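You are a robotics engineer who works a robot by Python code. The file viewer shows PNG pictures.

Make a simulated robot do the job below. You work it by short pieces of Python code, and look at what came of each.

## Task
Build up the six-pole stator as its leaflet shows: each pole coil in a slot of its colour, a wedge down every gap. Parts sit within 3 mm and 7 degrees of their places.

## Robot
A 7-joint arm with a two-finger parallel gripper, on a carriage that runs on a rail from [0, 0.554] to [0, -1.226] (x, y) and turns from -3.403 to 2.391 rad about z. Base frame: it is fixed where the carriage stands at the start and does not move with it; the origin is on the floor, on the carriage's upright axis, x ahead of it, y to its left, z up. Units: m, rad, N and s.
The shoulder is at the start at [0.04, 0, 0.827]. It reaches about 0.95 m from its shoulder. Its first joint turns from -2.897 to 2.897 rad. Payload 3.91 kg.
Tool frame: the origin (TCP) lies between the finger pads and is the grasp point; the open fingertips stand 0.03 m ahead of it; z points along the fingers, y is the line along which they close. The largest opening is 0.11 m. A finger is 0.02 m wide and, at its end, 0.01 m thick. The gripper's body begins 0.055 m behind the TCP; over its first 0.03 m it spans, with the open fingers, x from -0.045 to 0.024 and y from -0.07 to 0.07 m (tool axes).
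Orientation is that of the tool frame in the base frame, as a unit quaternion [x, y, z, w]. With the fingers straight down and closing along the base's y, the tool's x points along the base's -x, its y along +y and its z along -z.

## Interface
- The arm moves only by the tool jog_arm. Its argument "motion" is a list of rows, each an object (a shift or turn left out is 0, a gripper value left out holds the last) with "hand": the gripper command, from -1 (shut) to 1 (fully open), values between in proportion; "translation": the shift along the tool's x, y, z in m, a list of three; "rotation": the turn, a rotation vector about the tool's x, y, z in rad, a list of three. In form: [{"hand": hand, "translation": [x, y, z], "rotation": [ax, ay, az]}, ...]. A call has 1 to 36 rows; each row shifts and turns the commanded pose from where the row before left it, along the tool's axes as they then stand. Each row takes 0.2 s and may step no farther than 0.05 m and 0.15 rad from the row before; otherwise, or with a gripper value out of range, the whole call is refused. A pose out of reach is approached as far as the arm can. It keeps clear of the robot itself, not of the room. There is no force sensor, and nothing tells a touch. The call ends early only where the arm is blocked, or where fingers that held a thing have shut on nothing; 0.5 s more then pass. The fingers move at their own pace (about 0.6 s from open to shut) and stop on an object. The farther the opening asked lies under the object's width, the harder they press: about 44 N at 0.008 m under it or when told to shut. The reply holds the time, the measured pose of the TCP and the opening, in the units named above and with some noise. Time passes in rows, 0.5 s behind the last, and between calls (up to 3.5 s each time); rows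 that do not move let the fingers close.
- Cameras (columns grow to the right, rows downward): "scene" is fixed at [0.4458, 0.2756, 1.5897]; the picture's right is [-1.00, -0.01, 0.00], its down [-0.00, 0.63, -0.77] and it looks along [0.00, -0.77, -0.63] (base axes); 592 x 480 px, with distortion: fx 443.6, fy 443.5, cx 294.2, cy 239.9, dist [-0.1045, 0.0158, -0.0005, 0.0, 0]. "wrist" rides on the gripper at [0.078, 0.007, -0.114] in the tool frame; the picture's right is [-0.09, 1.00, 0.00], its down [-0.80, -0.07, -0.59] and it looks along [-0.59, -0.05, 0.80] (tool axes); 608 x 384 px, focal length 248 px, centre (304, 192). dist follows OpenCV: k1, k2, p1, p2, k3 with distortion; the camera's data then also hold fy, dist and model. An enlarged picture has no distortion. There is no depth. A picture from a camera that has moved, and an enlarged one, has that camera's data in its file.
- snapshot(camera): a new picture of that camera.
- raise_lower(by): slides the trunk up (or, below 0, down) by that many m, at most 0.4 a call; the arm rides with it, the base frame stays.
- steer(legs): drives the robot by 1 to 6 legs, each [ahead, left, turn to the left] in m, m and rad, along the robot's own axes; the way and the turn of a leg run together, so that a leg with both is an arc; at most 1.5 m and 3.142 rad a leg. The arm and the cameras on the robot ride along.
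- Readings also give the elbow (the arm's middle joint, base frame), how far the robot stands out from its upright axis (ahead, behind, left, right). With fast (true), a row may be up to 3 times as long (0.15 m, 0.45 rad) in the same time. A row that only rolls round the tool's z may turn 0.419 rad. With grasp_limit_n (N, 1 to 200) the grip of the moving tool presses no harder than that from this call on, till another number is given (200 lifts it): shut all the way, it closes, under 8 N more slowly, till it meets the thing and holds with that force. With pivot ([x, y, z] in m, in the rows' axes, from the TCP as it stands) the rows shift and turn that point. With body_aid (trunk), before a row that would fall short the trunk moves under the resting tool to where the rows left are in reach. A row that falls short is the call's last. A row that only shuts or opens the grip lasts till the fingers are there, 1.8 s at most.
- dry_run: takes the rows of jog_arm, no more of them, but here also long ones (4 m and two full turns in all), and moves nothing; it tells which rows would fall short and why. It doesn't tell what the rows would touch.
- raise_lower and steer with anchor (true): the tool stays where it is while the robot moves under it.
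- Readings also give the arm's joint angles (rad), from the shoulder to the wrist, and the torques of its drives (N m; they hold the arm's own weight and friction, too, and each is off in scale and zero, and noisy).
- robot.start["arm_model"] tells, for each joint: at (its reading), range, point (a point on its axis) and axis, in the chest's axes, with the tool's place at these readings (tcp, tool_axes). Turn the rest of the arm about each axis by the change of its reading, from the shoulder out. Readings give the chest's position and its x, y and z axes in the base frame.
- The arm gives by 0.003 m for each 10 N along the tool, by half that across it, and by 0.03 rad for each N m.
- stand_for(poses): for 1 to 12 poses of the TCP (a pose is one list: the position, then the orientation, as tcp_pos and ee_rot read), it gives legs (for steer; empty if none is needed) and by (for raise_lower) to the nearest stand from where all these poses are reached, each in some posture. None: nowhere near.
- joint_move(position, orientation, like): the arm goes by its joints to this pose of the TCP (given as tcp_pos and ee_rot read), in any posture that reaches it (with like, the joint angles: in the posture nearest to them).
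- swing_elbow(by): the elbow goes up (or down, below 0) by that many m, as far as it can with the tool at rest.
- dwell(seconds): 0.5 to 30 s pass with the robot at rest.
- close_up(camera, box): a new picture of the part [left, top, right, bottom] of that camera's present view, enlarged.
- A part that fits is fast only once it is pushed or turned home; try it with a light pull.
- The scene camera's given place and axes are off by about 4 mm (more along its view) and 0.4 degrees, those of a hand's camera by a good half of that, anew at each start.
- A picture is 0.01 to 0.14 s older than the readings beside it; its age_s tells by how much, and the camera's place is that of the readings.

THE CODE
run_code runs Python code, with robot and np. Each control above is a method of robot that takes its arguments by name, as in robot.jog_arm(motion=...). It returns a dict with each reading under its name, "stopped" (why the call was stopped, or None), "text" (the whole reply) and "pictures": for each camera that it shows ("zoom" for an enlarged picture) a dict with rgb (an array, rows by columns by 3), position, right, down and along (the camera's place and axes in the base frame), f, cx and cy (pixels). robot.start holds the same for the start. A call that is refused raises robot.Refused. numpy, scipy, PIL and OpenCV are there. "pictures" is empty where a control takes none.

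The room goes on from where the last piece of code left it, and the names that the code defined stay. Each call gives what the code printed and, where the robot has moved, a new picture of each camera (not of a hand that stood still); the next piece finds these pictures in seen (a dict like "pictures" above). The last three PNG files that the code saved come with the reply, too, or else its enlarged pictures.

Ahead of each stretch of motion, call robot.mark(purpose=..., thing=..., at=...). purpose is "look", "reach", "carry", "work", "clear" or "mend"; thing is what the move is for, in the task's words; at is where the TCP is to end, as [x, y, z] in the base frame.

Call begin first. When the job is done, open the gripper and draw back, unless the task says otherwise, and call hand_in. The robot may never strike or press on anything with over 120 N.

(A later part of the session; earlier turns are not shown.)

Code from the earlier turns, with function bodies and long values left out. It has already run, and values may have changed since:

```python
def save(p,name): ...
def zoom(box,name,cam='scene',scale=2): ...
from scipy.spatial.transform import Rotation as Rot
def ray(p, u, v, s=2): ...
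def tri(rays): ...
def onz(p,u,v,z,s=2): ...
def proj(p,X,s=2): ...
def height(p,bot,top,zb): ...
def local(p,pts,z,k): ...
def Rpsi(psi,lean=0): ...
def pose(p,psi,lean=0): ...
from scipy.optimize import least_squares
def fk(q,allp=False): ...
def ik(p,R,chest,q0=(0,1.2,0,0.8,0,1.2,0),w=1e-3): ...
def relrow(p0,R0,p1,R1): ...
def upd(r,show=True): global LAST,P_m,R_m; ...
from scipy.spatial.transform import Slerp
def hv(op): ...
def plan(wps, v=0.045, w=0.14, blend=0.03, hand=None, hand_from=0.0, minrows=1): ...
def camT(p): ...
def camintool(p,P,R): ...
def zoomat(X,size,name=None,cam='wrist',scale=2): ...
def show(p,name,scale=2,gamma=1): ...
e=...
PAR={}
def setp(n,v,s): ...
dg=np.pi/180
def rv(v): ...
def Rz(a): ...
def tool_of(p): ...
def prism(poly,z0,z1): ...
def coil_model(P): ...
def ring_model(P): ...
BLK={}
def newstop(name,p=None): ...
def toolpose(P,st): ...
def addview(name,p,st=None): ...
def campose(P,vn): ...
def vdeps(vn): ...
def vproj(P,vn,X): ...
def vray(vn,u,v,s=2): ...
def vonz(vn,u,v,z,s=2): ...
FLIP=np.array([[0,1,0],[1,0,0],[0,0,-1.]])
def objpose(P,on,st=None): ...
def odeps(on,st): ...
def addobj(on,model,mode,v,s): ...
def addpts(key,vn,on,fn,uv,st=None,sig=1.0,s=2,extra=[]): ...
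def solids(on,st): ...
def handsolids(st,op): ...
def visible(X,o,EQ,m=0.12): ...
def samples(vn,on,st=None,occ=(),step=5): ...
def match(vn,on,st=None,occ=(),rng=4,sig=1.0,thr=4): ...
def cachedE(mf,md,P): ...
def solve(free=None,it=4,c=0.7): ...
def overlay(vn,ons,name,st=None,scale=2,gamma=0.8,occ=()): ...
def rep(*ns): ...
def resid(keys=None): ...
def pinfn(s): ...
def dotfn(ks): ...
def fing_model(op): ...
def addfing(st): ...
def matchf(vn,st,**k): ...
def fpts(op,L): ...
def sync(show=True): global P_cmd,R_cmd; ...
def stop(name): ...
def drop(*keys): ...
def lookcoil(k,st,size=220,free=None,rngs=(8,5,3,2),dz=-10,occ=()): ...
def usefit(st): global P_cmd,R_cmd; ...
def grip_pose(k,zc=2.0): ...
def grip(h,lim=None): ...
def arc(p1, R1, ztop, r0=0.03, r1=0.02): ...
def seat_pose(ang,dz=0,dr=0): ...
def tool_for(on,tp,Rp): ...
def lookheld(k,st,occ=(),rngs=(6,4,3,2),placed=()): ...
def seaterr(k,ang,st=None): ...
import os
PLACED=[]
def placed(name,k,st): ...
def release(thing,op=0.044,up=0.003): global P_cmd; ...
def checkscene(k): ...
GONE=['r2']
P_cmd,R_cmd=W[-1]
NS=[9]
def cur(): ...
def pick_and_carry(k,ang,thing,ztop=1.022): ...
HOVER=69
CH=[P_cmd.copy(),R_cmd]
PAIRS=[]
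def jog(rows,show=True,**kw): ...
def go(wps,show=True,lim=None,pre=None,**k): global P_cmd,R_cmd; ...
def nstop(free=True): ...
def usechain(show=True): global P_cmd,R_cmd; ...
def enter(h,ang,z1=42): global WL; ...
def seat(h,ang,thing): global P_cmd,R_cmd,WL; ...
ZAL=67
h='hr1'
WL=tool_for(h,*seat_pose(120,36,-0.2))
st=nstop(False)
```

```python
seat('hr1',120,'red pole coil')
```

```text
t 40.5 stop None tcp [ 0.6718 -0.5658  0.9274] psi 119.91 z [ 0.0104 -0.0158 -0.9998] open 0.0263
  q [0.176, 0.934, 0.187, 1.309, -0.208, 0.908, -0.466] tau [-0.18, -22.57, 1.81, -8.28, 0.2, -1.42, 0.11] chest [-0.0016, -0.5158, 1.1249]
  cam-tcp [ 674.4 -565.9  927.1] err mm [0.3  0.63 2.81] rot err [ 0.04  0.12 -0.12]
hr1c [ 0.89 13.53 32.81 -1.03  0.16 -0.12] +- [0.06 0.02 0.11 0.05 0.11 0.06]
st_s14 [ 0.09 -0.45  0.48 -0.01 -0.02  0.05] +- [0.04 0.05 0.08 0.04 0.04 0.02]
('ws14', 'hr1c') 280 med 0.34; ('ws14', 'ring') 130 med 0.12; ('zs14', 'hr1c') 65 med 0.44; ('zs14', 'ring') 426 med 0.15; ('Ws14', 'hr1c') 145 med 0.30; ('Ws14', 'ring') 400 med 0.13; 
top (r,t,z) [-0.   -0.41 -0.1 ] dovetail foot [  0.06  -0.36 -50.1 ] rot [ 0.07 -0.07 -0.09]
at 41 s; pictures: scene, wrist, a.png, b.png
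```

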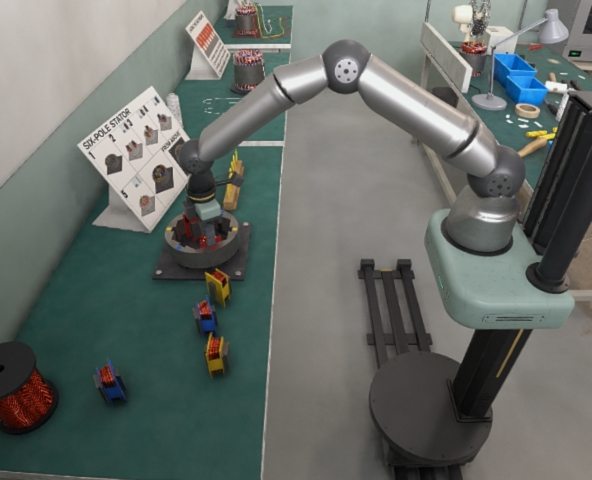

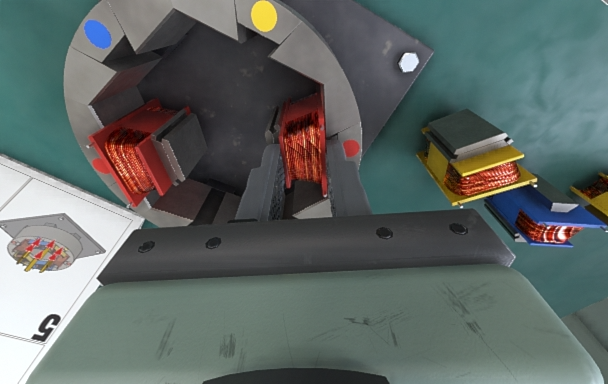

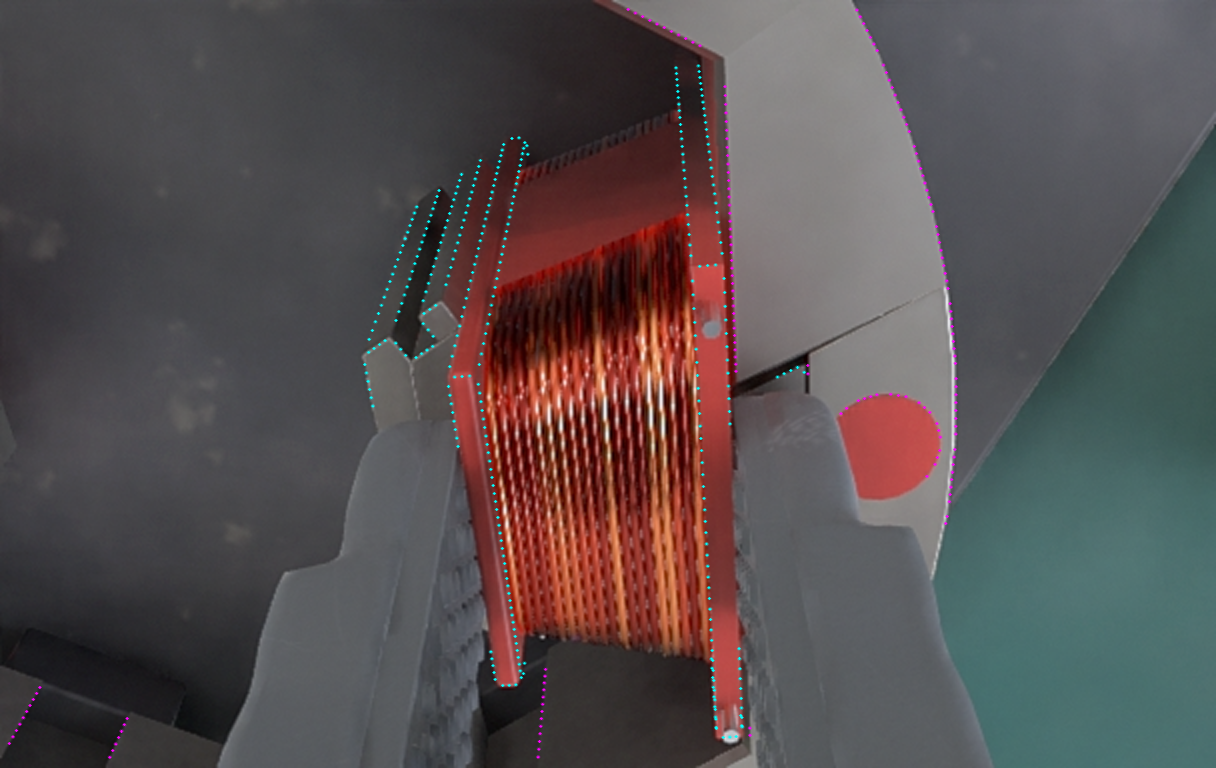

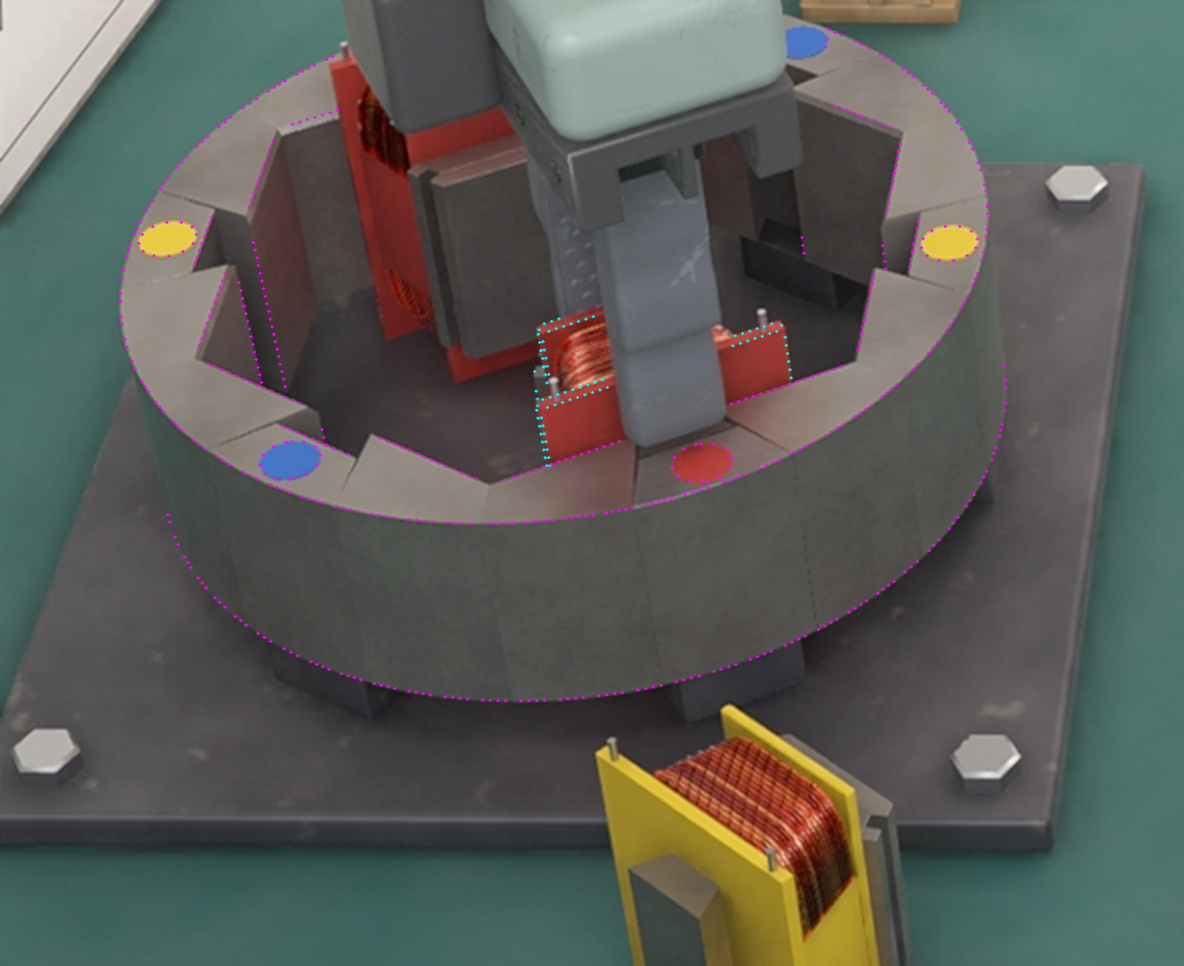

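```python
def plan(wps,v=0.045,w=0.14,hand=None,hand_from=0.0,minrows=1,soft=False,hold=0):
    Ps=[P_cmd]+[np.array(p,float) for p,_ in wps];Rs=[R_cmd]+[R for _,R in wps];c=[0]
    for i in range(1,len(Ps)): c.append(c[-1]+max(np.linalg.norm(Ps[i]-Ps[i-1])/v,(Rs[i-1].inv()*Rs[i]).magnitude()/w,1e-4))
    c=np.array(c);sl=Slerp(c,Rot.concatenate(Rs));Ps=np.array(Ps);T=c[-1]
    if soft:
        a=[.25,.55,.8];b=[.8,.6,.42,.26,.13,.05];wt=np.array(a+[1]*max(0,int(np.ceil(T-sum(a)-sum(b))))+b)
    elif T<=1.0 and minrows<=1: wt=np.ones(1)
    else:
        n=max(int(np.ceil(T+1.2)),minrows);wt=np.ones(n);wt[0]=0.6;wt[-1]=0.3
        if T<=1: wt=np.ones(max(minrows,1))
    s=np.clip(np.cumsum(wt)/wt.sum()*T,0,T);rows=[];p0,R0=P_cmd,R_cmd
    for x in s:
        p=np.array([np.interp(x,c,Ps[:,j]) for j in range(3)]);R=sl(x);row=relrow(p0,R0,p,R)
        if hand is not None and x/T>=hand_from: row['hand']=hand
        rows.append(row);p0,R0=p,R
    return rows+[{'translation':[0,0,0]}]*hold
def to_coil(k,thing,ztop=0.98):
    g,Rg=grip_pose(k,1.8);print(g)
    robot.mark(purpose='reach',thing=thing,at=g.tolist())
    r=go(arc(g+[0,0,0.026],Rg,ztop,r0=0.028,r1=0.028),soft=True)
    lookcoil(k,nstop(),occ=[c for c in ('y1','y2','b1','b2') if c not in GONE])
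placed('p120','hr1c',cur())
assert checkscene('y1')<0.5
P_cmd,R_cmd=WL
r=release('red pole coil')
to_coil('y1','yellow pole coil')
```

```text
check y1 389 0.19
t 41.5 stop None tcp [ 0.673  -0.5647  0.9258] psi 119.90 z [ 0.0153 -0.0187 -0.9997] open 0.0444
  q [0.173, 0.929, 0.183, 1.319, -0.211, 0.895, -0.461] tau [0.65, -23.75, 0.92, -6.71, 0.03, -0.24, 0.06] chest [-0.0011, -0.5158, 1.1247]
[ 0.6357 -0.4424  0.9164]
t 45.0 stop None tcp [ 0.6346 -0.4413  0.9409] psi 49.87 z [ 0.0022 -0.0115 -0.9999] open 0.0444
  q [-0.19, 0.826, -0.08, 1.473, 0.068, 0.845, 0.782] tau [0.51, -22.16, -1.11, -6.94, 0.05, -0.22, 0.1] chest [0.0003, -0.5165, 1.1256]
  cam-tcp [ 635.4 -442.   939.5] err mm [-0.29  0.47 -2.89] rot err [-0.41 -0.08  0.35]
y1 [ 644.41 -432.29   49.59] +- [0.02 0.05 0.06]
st_s15 [ 0.52  1.33  0.54  0.    0.   -0.  ] +- [0.09 0.1  0.17 0.06 0.06 0.06]
('ws15', 'y1') 330 med 0.25; ('zs15', 'y1') 359 med 0.19;
at 45 s; pictures: scene, wrist, a.png, b.png
```

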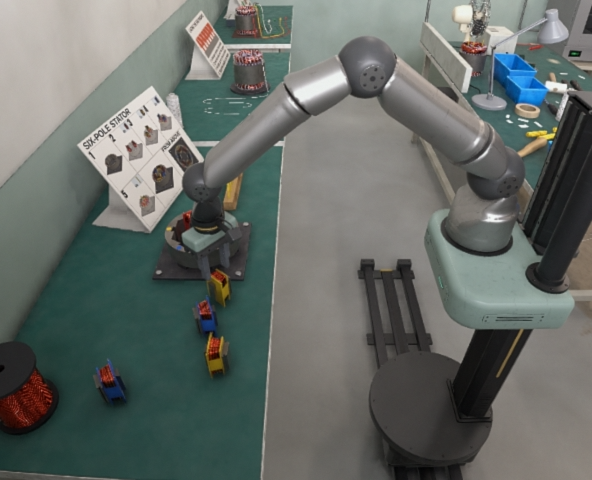

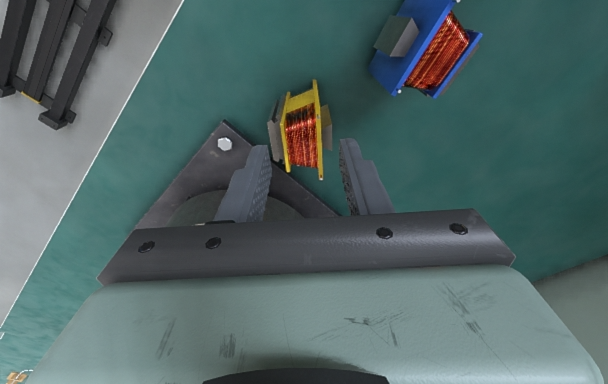

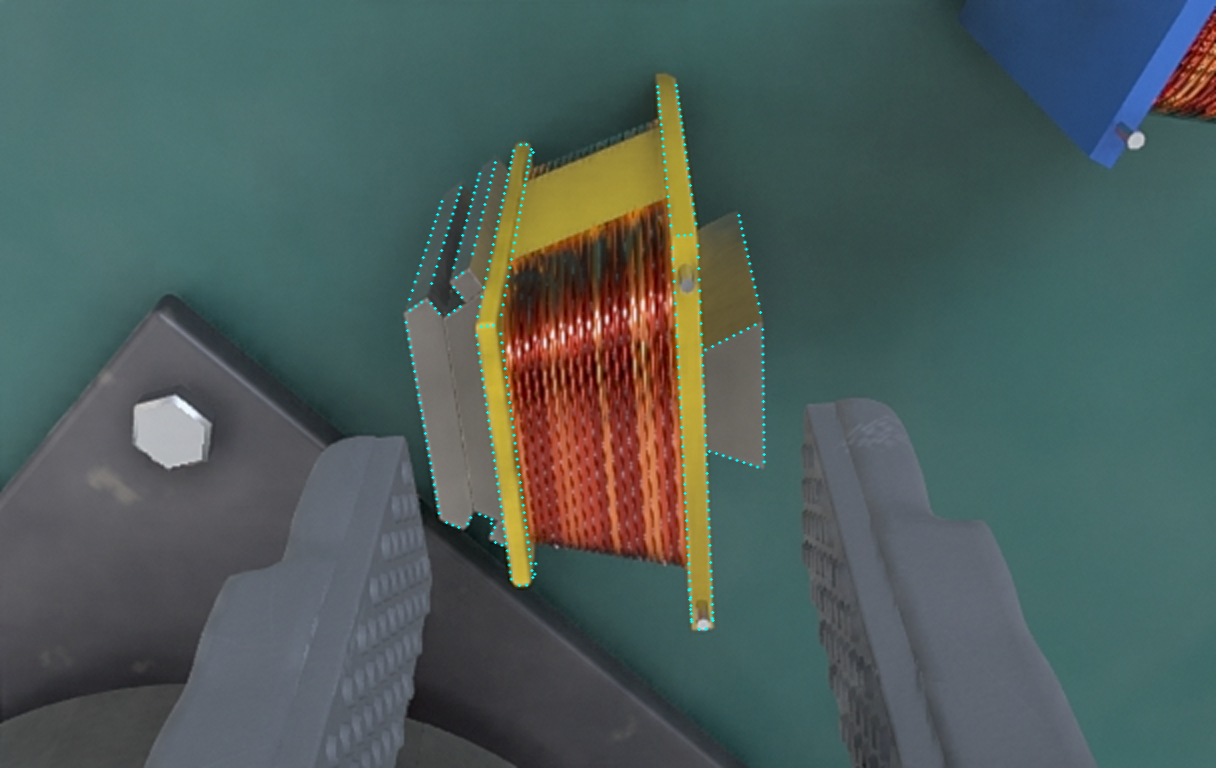

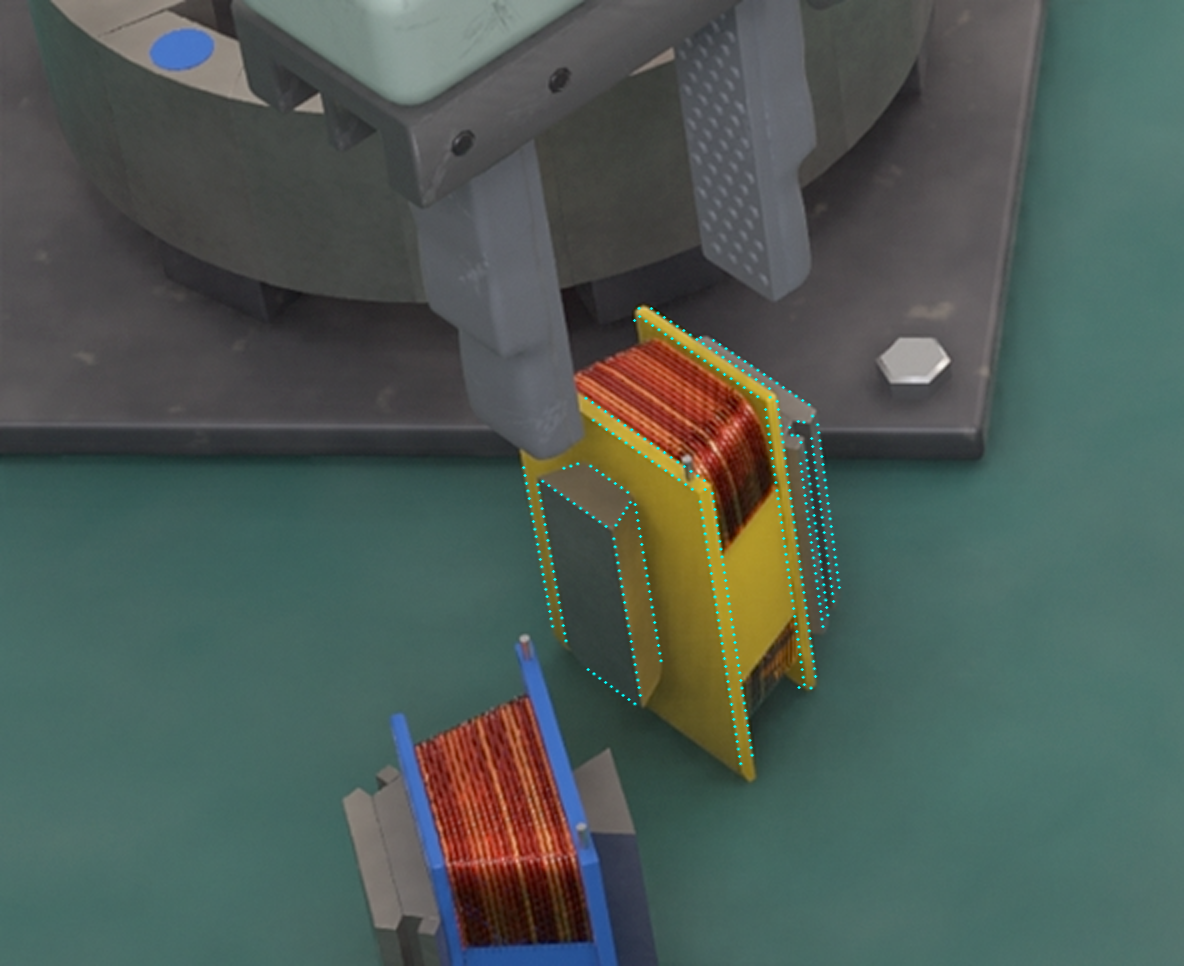

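```python
def descend(k,g=None,Rg=None):
    usefit(cur())
    if g is None: g,Rg=grip_pose(k,1.8)
    assert np.linalg.norm((g-P_cmd)[:2])<0.006
    r=go([(g,Rg)],v=0.012,show=False);st=nstop()
    lookcoil(k,st,rngs=(4,3,2),occ=[c for c in ('y1','y2','b1','b2') if c not in GONE])
    e=toolpose(PAR,st)[0]-g*1000;print('grip err',e)
    assert np.abs(e).max()<2.0 and e[2]>-1.4 and np.median(np.abs(BLK[('w'+st,k)][0](PAR)))<0.5
def take(k):
    st=cur();r=grip(-1);assert 0.024<r['opening']<0.029
    t,R=toolpose(PAR,st);tp,Rp=objpose(PAR,k);v=R.T@(tp-t);w=np.degrees(Rot.from_matrix(R.T@Rp@FLIP.T).as_rotvec())
    h='h'+k;addobj(h,'coil','held',[v[0],13.4,v[2],-.15,w[1],.25],[3,1,3,2,3,2]);GONE.append(k);usefit(st)
def carry(k,ang,thing,ztop=1.022):
    h='h'+k;pt,Rt=tool_for(h,*seat_pose(ang,HOVER))
    robot.mark(purpose='carry',thing=thing,at=tool_for(h,*seat_pose(ang))[0].tolist())
    r=go(arc(pt,Rt,ztop),v=0.04,soft=True)
    st=nstop();lookheld(h,st,placed=PLACED);seaterr(h,ang,st)
HOVER=72
descend('y1');take('y1');carry('y1',0,'yellow pole coil')
```

```text
cam-tcp [ 636.2 -443.5  918.7] err mm [ 0.43 -1.04  2.35] rot err [-0.03 -0.2  -0.17]
y1 [ 644.41 -432.3    49.58] +- [0.02 0.03 0.04]
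st_s16 [ 0.85  0.54 -0.02 -0.01  0.01  0.  ] +- [0.07 0.07 0.14 0.06 0.06 0.06]
('ws16', 'y1') 347 med 0.26; ('zs16', 'y1') 320 med 0.20; 
grip err [ 1.2808 -0.4947  2.3244]
Traceback (most recent call last):
  File "code34", line 19, in <module>
    descend('y1');take('y1');carry('y1',0,'yellow pole coil')
    ~~~~~~~^^^^^^
  File "code34", line 8, in descend
    assert np.abs(e).max()<2.0 and e[2]>-1.4 and np.median(np.abs(BLK[('w'+st,k)][0](PAR)))<0.5
           ^^^^^^^^^^^^^^^^^^^^^^^^^^^^^^^^^^^^^^^^^^^^^^^^^^^^^^^^^^^^^^^^^^^^^^^^^^^^^^^^^^^^
AssertionError
at 46 s; pictures: scene, wrist, a.png, b.png
```

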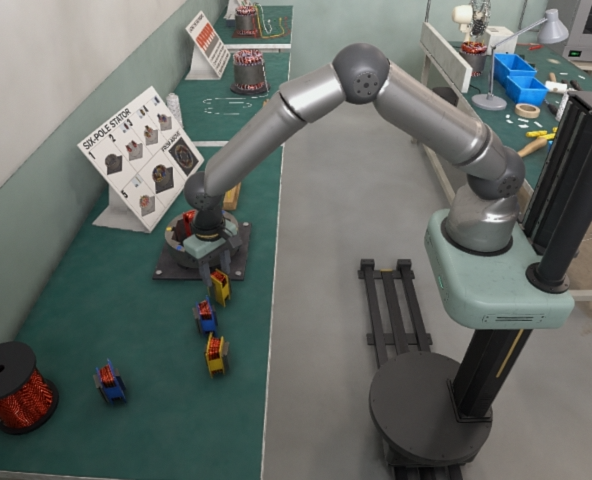

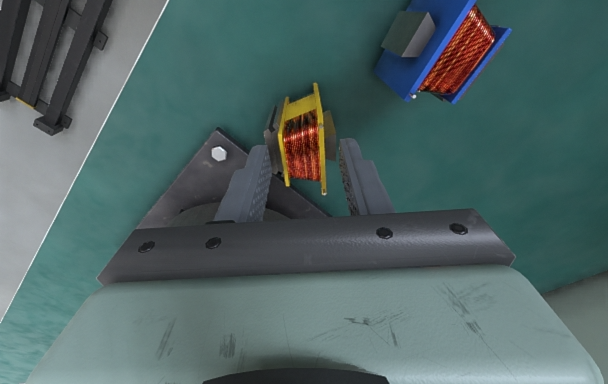

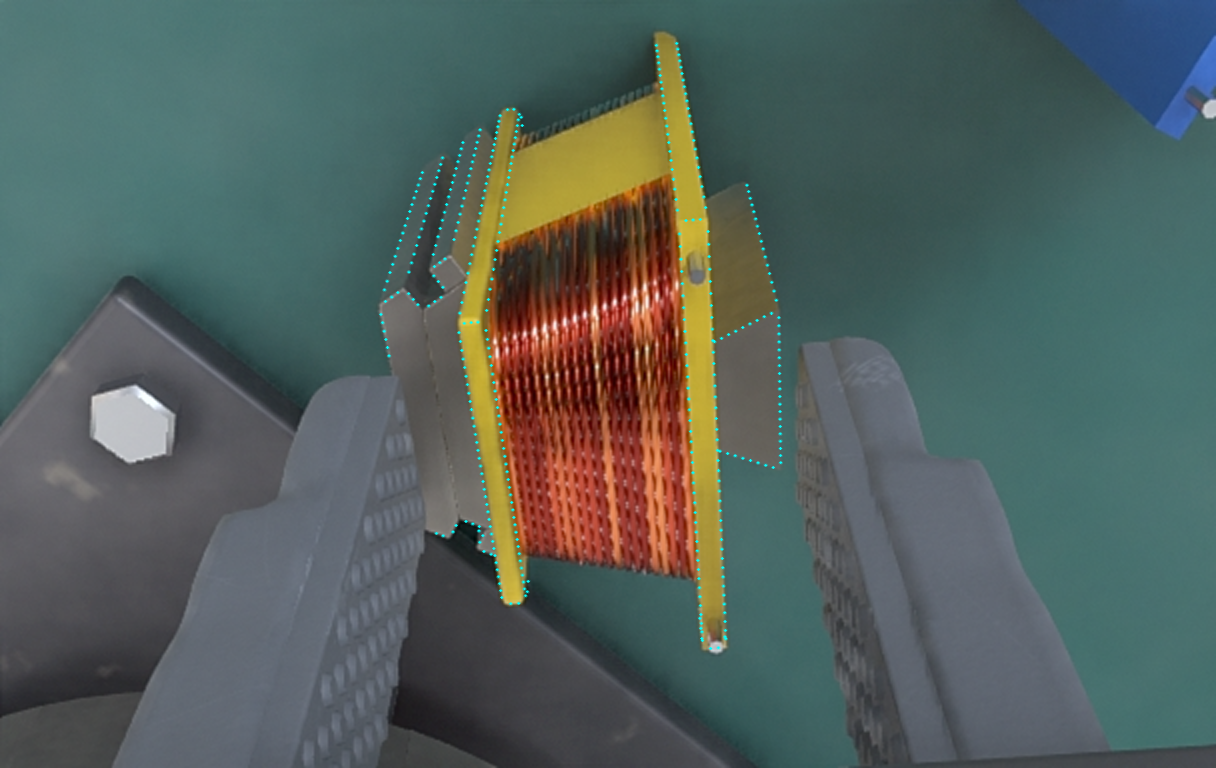

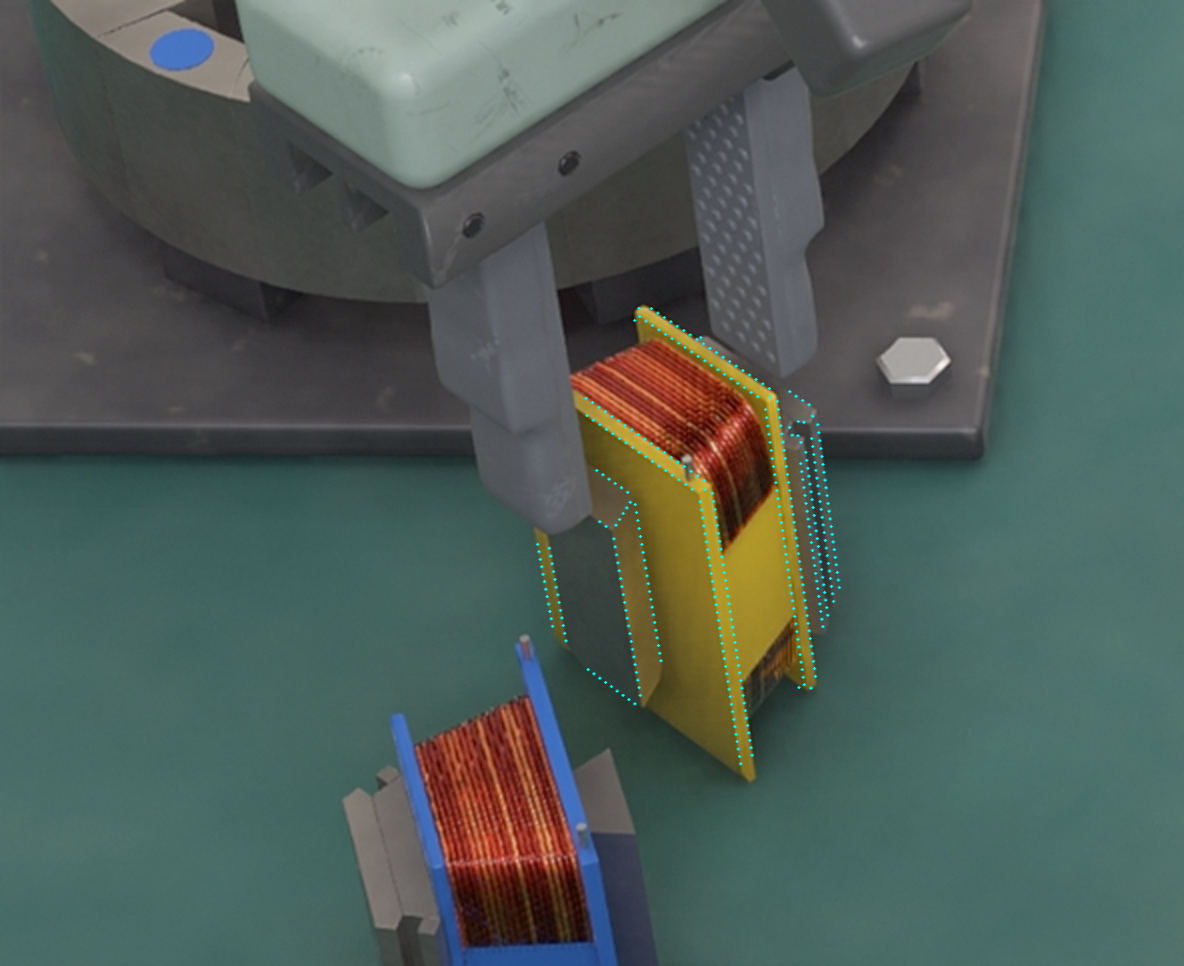

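```python
PAIRS[:]=PAIRS[-1:]
def take(k,g=None,Rg=None):
    global P_cmd,R_cmd
    st=cur();usefit(st)
    if g is None: g,Rg=grip_pose(k,1.8)
    if np.linalg.norm(g-P_cmd)>0.0012:
        rows=[relrow(P_cmd,R_cmd,g,Rg),{'hand':-1}];P_cmd,R_cmd=g,Rg
    else: rows=[{'hand':-1}]
    r=jog(rows);assert 0.024<r['opening']<0.029
    t,R=P_cmd*1000,R_cmd.as_matrix();tp,Rp=objpose(PAR,k);v=R.T@(tp-t);w=np.degrees(Rot.from_matrix(R.T@Rp@FLIP.T).as_rotvec())
    h='h'+k;addobj(h,'coil','held',[v[0],13.4,v[2],-.15,w[1],.25],[3,1,3,2,3,2]);GONE.append(k)
def carry(k,ang,thing,ztop=1.022):
    global WL
    h='h'+k;WL=tool_for(h,*seat_pose(ang,HOVER))
    robot.mark(purpose='carry',thing=thing,at=tool_for(h,*seat_pose(ang))[0].tolist())
    r=go([WL],v=0.003,pre=[(arc(WL[0]+[0,0,0.006],WL[1],ztop),dict(v=0.04,soft=True))])
    st=nstop();lookheld(h,st,placed=PLACED);seaterr(h,ang,st);print('landing',toolpose(PAR,st)[0]-WL[0]*1000)
HOVER=69
take('y1');carry('y1',0,'yellow pole coil')
```

```text
t 46.7 stop None tcp [ 0.6334 -0.4427  0.914 ] psi 49.29 z [ 0.0037 -0.0014 -1.    ] open 0.0264
  q [-0.182, 0.866, -0.075, 1.477, 0.079, 0.801, 0.777] tau [0.43, -22.33, -1.27, -6.56, 0.09, -0.25, 0.13] chest [0.0003, -0.5165, 1.1256]
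t 50.8 stop None tcp [ 0.7565 -0.616   0.9922] psi 0.32 z [-0.0043  0.0042 -1.    ] open 0.0263
  q [0.056, 1.182, -0.258, 0.613, 0.246, 1.37, 1.351] tau [0.92, -30.83, -2.24, -10.47, 0.15, -0.07, 0.15] chest [0.0006, -0.5166, 1.1256]
  cam-tcp [ 757.5 -617.8  992.7] err mm [-0.81 -1.55 -2.76] rot err [ 0.29  0.16 -0.12]
hy1 [ 0.07 13.44 30.73 -0.29  0.2  -0.18] +- [0.06 0.02 0.12 0.04 0.1  0.06]
st_s17 [ 1.18  0.72  0.55 -0.08  0.07  0.03] +- [0.06 0.11 0.08 0.05 0.03 0.03]
('ws17', 'hy1') 294 med 0.27; ('ws17', 'ring') 175 med 0.23; ('zs17', 'hy1') 272 med 0.19; ('zs17', 'ring') 283 med 0.29; ('Ws17', 'hy1') 156 med 0.24; ('Ws17', 'ring') 352 med 0.18; 
top (r,t,z) [ 0.28 -0.66 67.81] dovetail foot [ 0.2  -0.31 17.81] rot [0.41 0.09 0.34]
landing [ 0.3625 -0.8252 -2.2069]
at 51 s; pictures: scene, wrist, a.png, b.png, c.png
```

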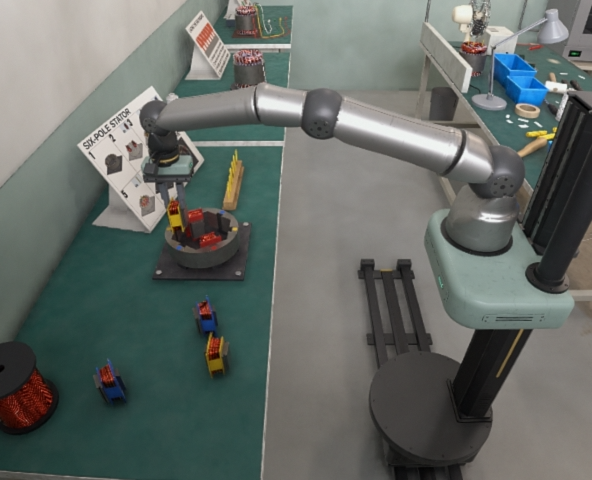

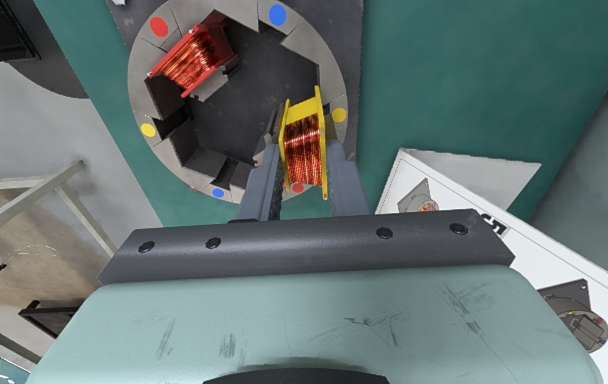

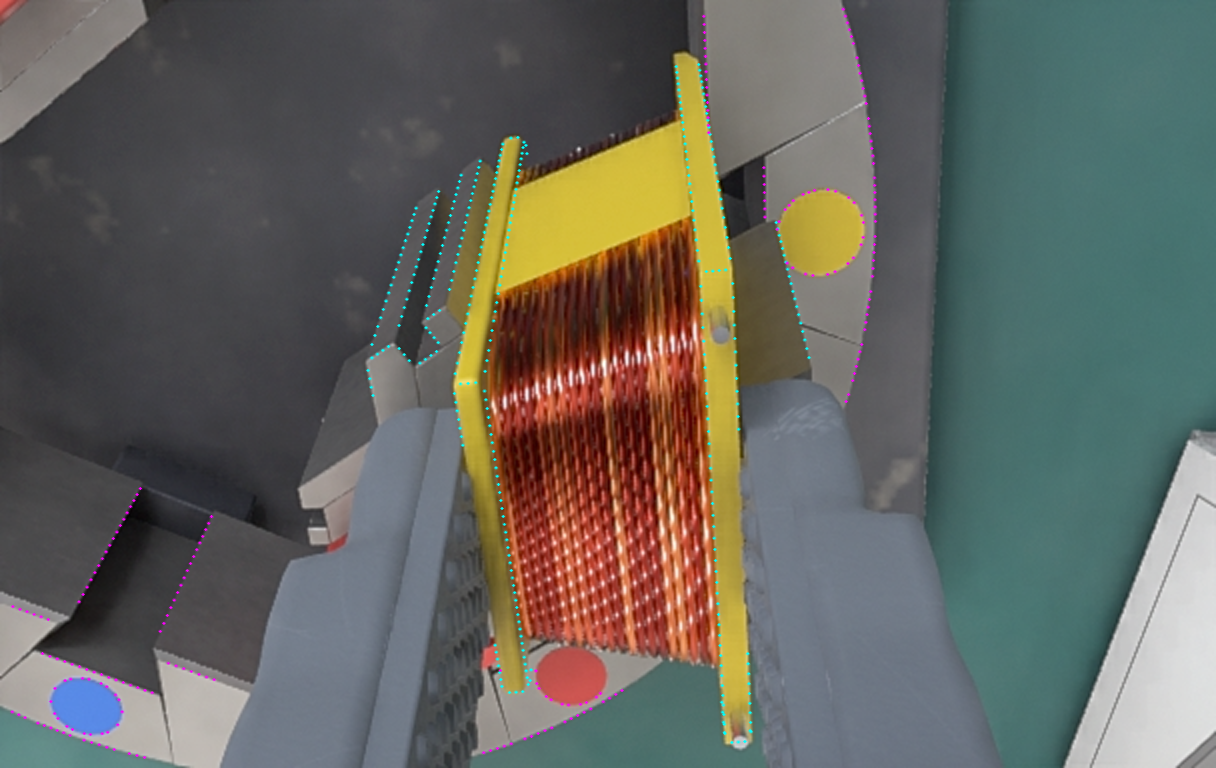

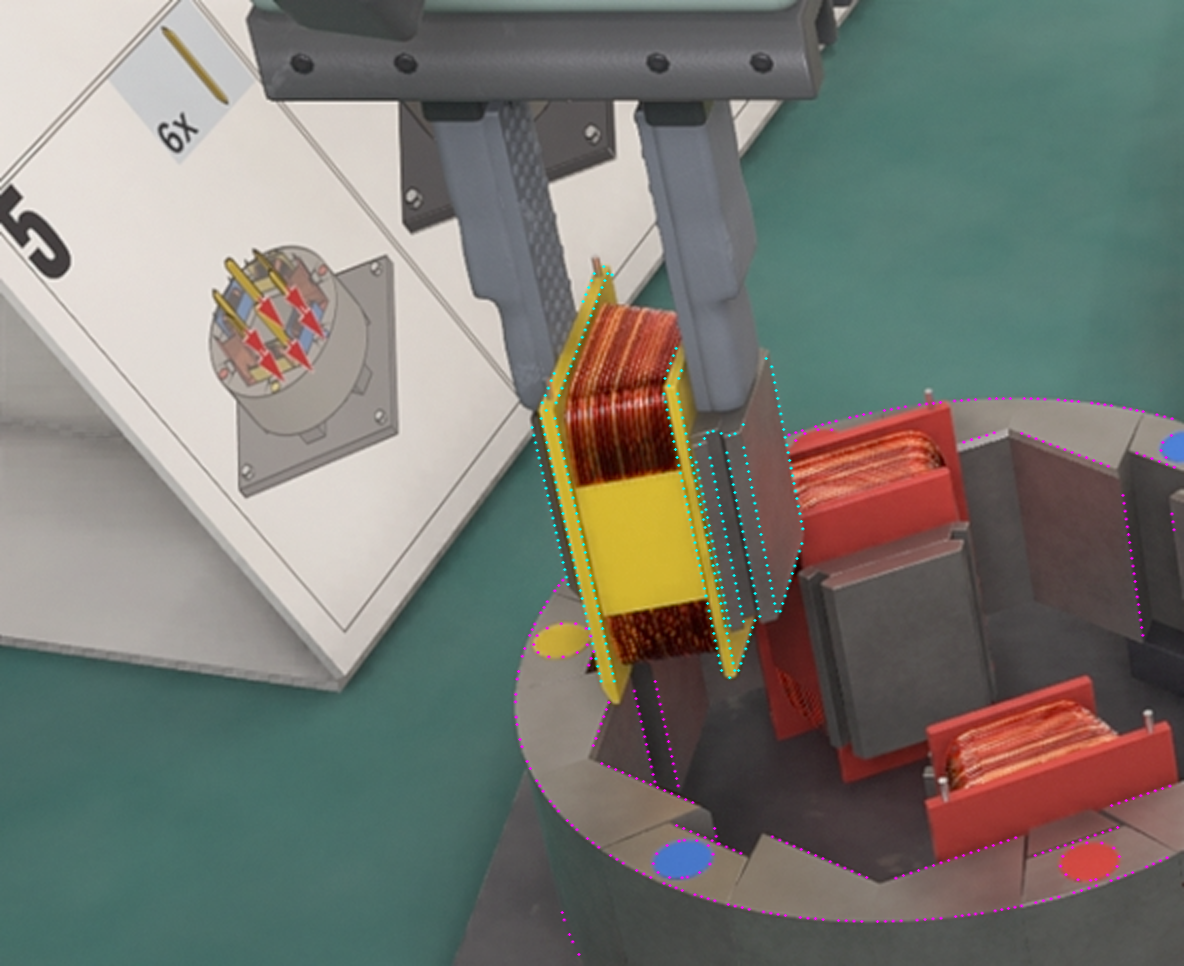

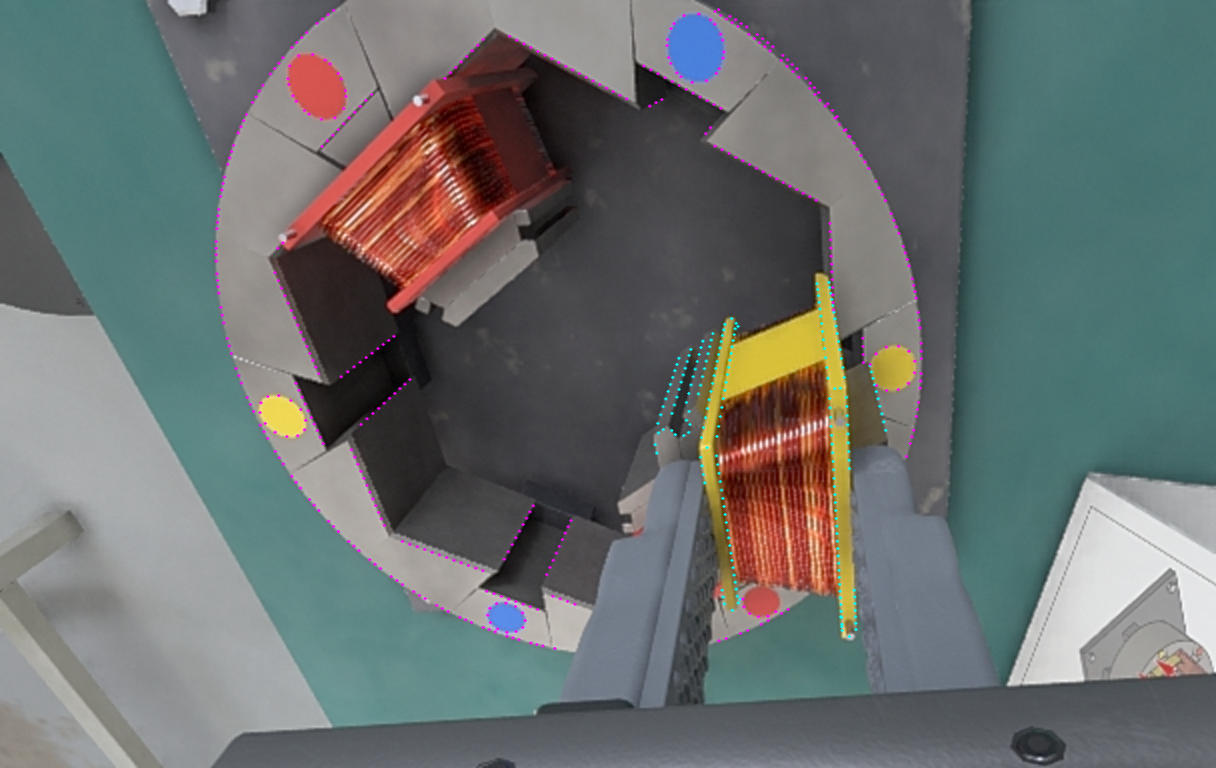

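```python
def blend(W,st,k=0.6):
    global P_cmd,R_cmd
    t,R=toolpose(PAR,st);P_cmd=W[0]+k*(t/1000-W[0]);R_cmd=Rot.from_rotvec(k*(Rot.from_matrix(R)*W[1].inv()).as_rotvec())*W[1]
def enter(h,ang,z1=41,k=0.6):
    global WL
    st=cur();blend(WL,st,k);z0=(objpose(PAR,h,st)[0]-seat_pose(ang)[0])[2]
    A=tool_for(h,*seat_pose(ang,min(z0,65.5),-0.1));WL=tool_for(h,*seat_pose(ang,z1,-0.1));assert np.linalg.norm((A[0]-P_cmd)[:2])<0.007
    r=go([WL],v=0.008,pre=[([A],dict(v=0.008))])
    st=nstop(False);addobj(h+'b','coil','held',PAR[h],[1,.3,1,1,2,1]);lookheld(h+'b',st,placed=PLACED);seaterr(h+'b',ang,st)
    return (objpose(PAR,h+'b',st)[0]-seat_pose(ang)[0])[2]-z1
e=enter('hy1',0);assert abs(e)<2
seat('hy1',0,'yellow pole coil')
```

```text
t 52.2 stop None tcp [ 0.7573 -0.6171  0.9667] psi -0.16 z [-0.0057  0.0028 -1.    ] open 0.0263
  q [0.054, 1.204, -0.257, 0.642, 0.248, 1.319, 1.353] tau [2.44, -31.14, -2.99, -10.11, -0.31, -0.19, 0.07] chest [0.0006, -0.5164, 1.1256]
  cam-tcp [ 757.  -616.1  966.1] err mm [-1.26 -0.02 -0.32] rot err [ 0.41 -0.08  0.01]
hy1b [ 0.13 13.45 30.63 -0.28  0.19 -0.19] +- [0.06 0.02 0.12 0.04 0.1  0.06]
st_s18 [ 1.51 -0.76  0.52 -0.06  0.09  0.03] +- [0.06 0.09 0.08 0.05 0.04 0.02]
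('ws18', 'hy1b') 295 med 0.27; ('ws18', 'ring') 138 med 0.20; ('zs18', 'hy1b') 260 med 0.20; ('zs18', 'ring') 307 med 0.21; ('Ws18', 'hy1b') 156 med 0.22; ('Ws18', 'ring') 394 med 0.16; 
top (r,t,z) [ 0.15 -0.53 41.3 ] dovetail foot [ 0.13 -0.24 -8.7 ] rot [0.34 0.02 0.04]
t 53.4 stop None tcp [ 0.7555 -0.6163  0.9242] psi -0.16 z [-0.0028  0.     -1.    ] open 0.0263
  q [0.051, 1.248, -0.251, 0.672, 0.251, 1.244, 1.349] tau [2.34, -24.89, -3.38, -6.81, -0.51, -0.14, 0.17] chest [0.0002, -0.5163, 1.1258]
  cam-tcp [ 755.7 -616.2  925.8] err mm [-2.63 -0.05  3.89] rot err [ 0.25 -0.1   0.1 ]
hy1c [ 0.07 13.45 30.72 -0.23  0.12 -0.23] +- [0.06 0.02 0.13 0.04 0.11 0.06]
st_s19 [ 1.95 -0.24 -0.52  0.01 -0.07 -0.01] +- [0.04 0.05 0.08 0.05 0.04 0.02]
('ws19', 'hy1c') 282 med 0.34; ('ws19', 'ring') 117 med 0.22; ('zs19', 'hy1c') 177 med 0.21; ('zs19', 'ring') 363 med 0.22; ('Ws19', 'hy1c') 148 med 0.25; ('Ws19', 'ring') 381 med 0.17; 
top (r,t,z) [-0.58 -0.13 -0.08] dovetail foot [ -0.48   0.02 -50.08] rot [ 0.18 -0.11  0.13]
at 53 s; pictures: scene, wrist, a.png, b.png
```

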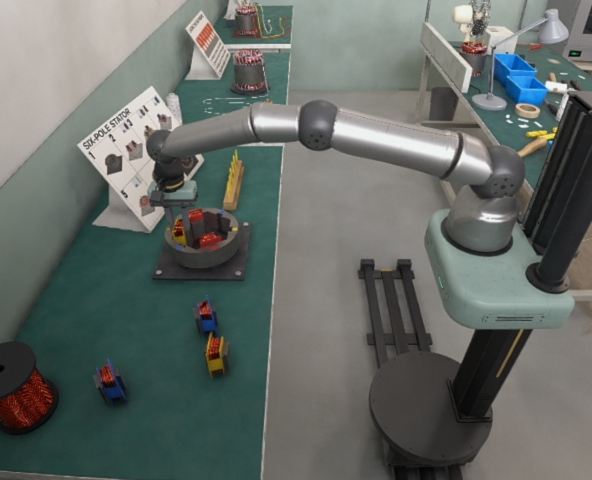

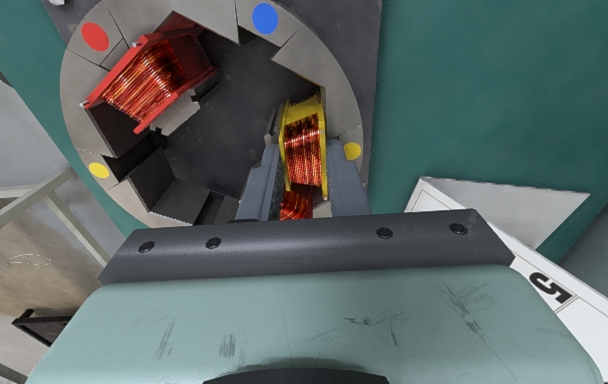

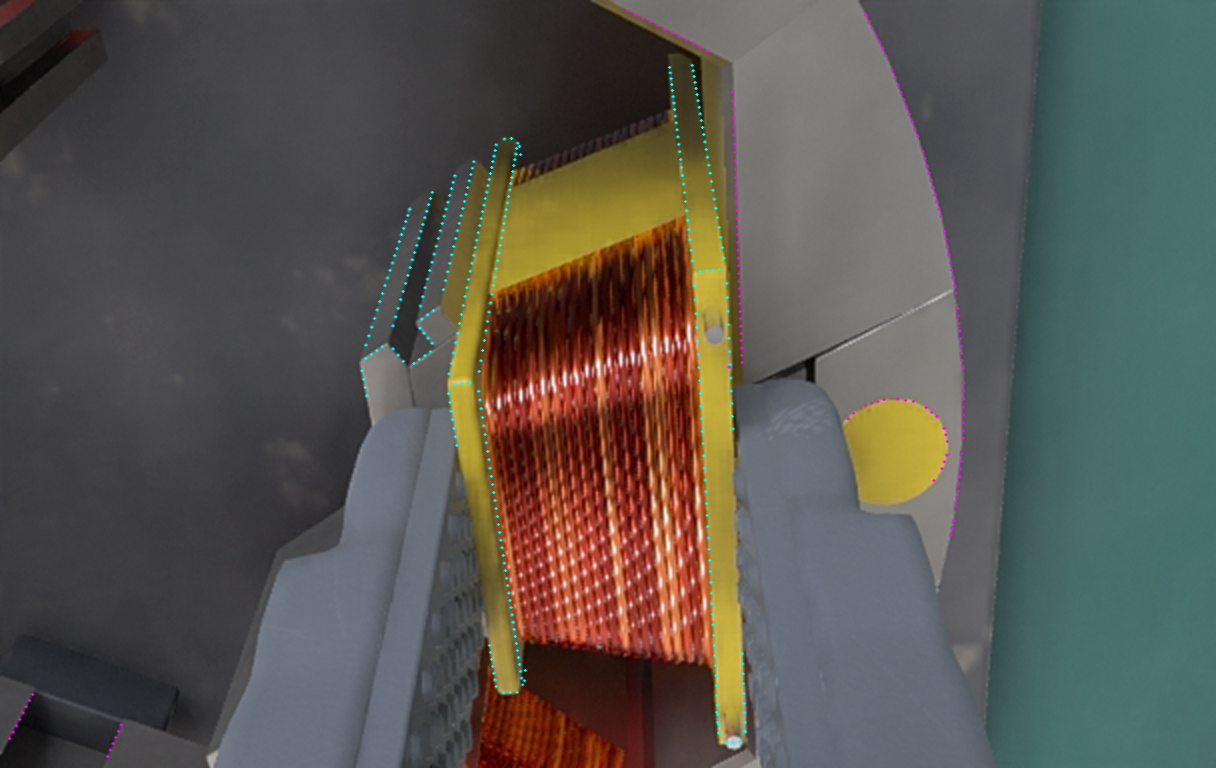

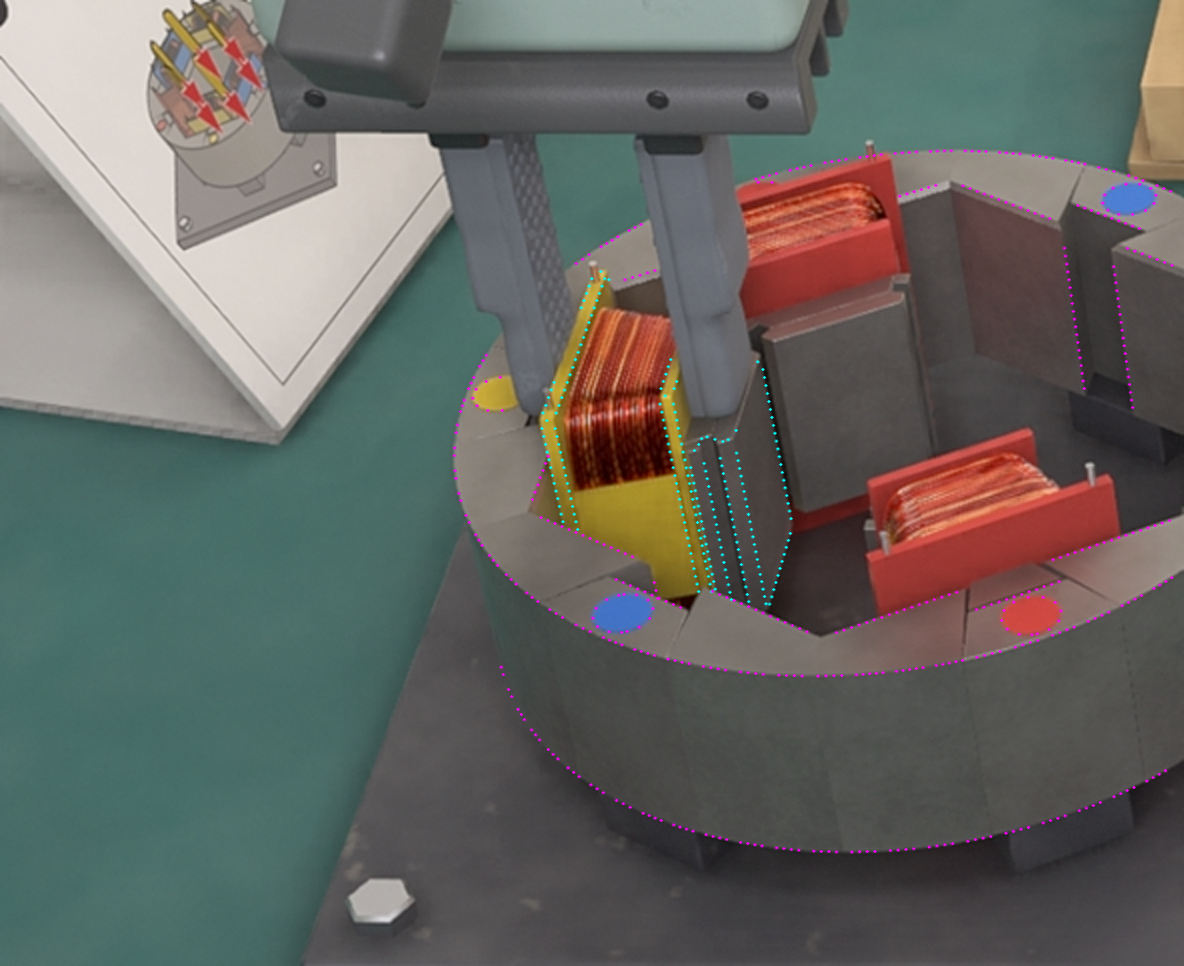

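```python
def to_coil(k,thing,ztop=0.98):
    global WL
    g,Rg=grip_pose(k,1.8);print(g);WL=(g+[0,0,0.026],Rg)
    robot.mark(purpose='reach',thing=thing,at=g.tolist())
    r=go(arc(*WL,ztop,r0=0.028,r1=0.028),soft=True)
    lookcoil(k,nstop(),occ=[c for c in ('y1','y2','b1','b2') if c not in GONE])
def descend(k,g=None,Rg=None):
    global WL
    blend(WL,cur(),0.6)
    if g is None: g,Rg=grip_pose(k,1.8)
    assert np.linalg.norm((g-P_cmd)[:2])<0.006
    WL=(g,Rg);r=go([WL],v=0.012,show=False);st=nstop()
    lookcoil(k,st,rngs=(4,3,2),occ=[c for c in ('y1','y2','b1','b2') if c not in GONE])
    e=toolpose(PAR,st)[0]-g*1000;print('grip err',e)
    assert np.abs(e).max()<2.0 and e[2]>-1.4 and np.median(np.abs(BLK[('w'+st,k)][0](PAR)))<0.5
def take(k):
    st=cur();blend(WL,st,0.5)
    r=jog([{'hand':-1}]);assert 0.024<r['opening']<0.029
    t,R=toolpose(PAR,st);tp,Rp=objpose(PAR,k);v=R.T@(tp-t);w=np.degrees(Rot.from_matrix(R.T@Rp@FLIP.T).as_rotvec())
    h='h'+k;addobj(h,'coil','held',[v[0],13.4,v[2],-.3,w[1],0],[3,1,3,2,3,2]);GONE.append(k)
placed('p0','hy1c',cur())
assert checkscene('y2')<0.5
P_cmd,R_cmd=WL
r=release('yellow pole coil',0.042)
to_coil('y2','yellow pole coil')
```

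```text
check y2 378 0.23
t 54.1 stop None tcp [ 0.7543 -0.6171  0.9238] psi -0.16 z [-0.0028  0.     -1.    ] open 0.0424
  q [0.049, 1.237, -0.251, 0.693, 0.251, 1.232, 1.346] tau [0.04, -26.76, -1.72, -7.53, 0.1, -0.27, 0.12] chest [0.0003, -0.5165, 1.1256]
[ 0.6132 -0.2506  0.9164]
t 57.7 stop None tcp [ 0.6104 -0.2506  0.9431] psi -0.16 z [-0.0028  0.     -1.    ] open 0.0424
  q [-0.593, 0.906, -0.253, 1.325, 0.246, 0.942, 1.854] tau [0.99, -23.03, -2.59, -7.17, 0.09, -0.19, 0.04] chest [0.0002, -0.5165, 1.1256]
  cam-tcp [ 611.6 -250.2  943.9] err mm [-1.53  0.37  1.55] rot err [ 0.07  0.08 -0.2 ]
y2 [ 626.52 -250.57    0.12] +- [0.02 0.06 0.05]
st_s20 [ 0.39 -0.14 -0.42 -0.01  0.02  0.01] +- [0.05 0.13 0.17 0.07 0.05 0.06]
('ws20', 'y2') 320 med 0.23; ('zs20', 'y2') 364 med 0.19;
at 58 s; pictures: scene, wrist, a.png, b.png
```

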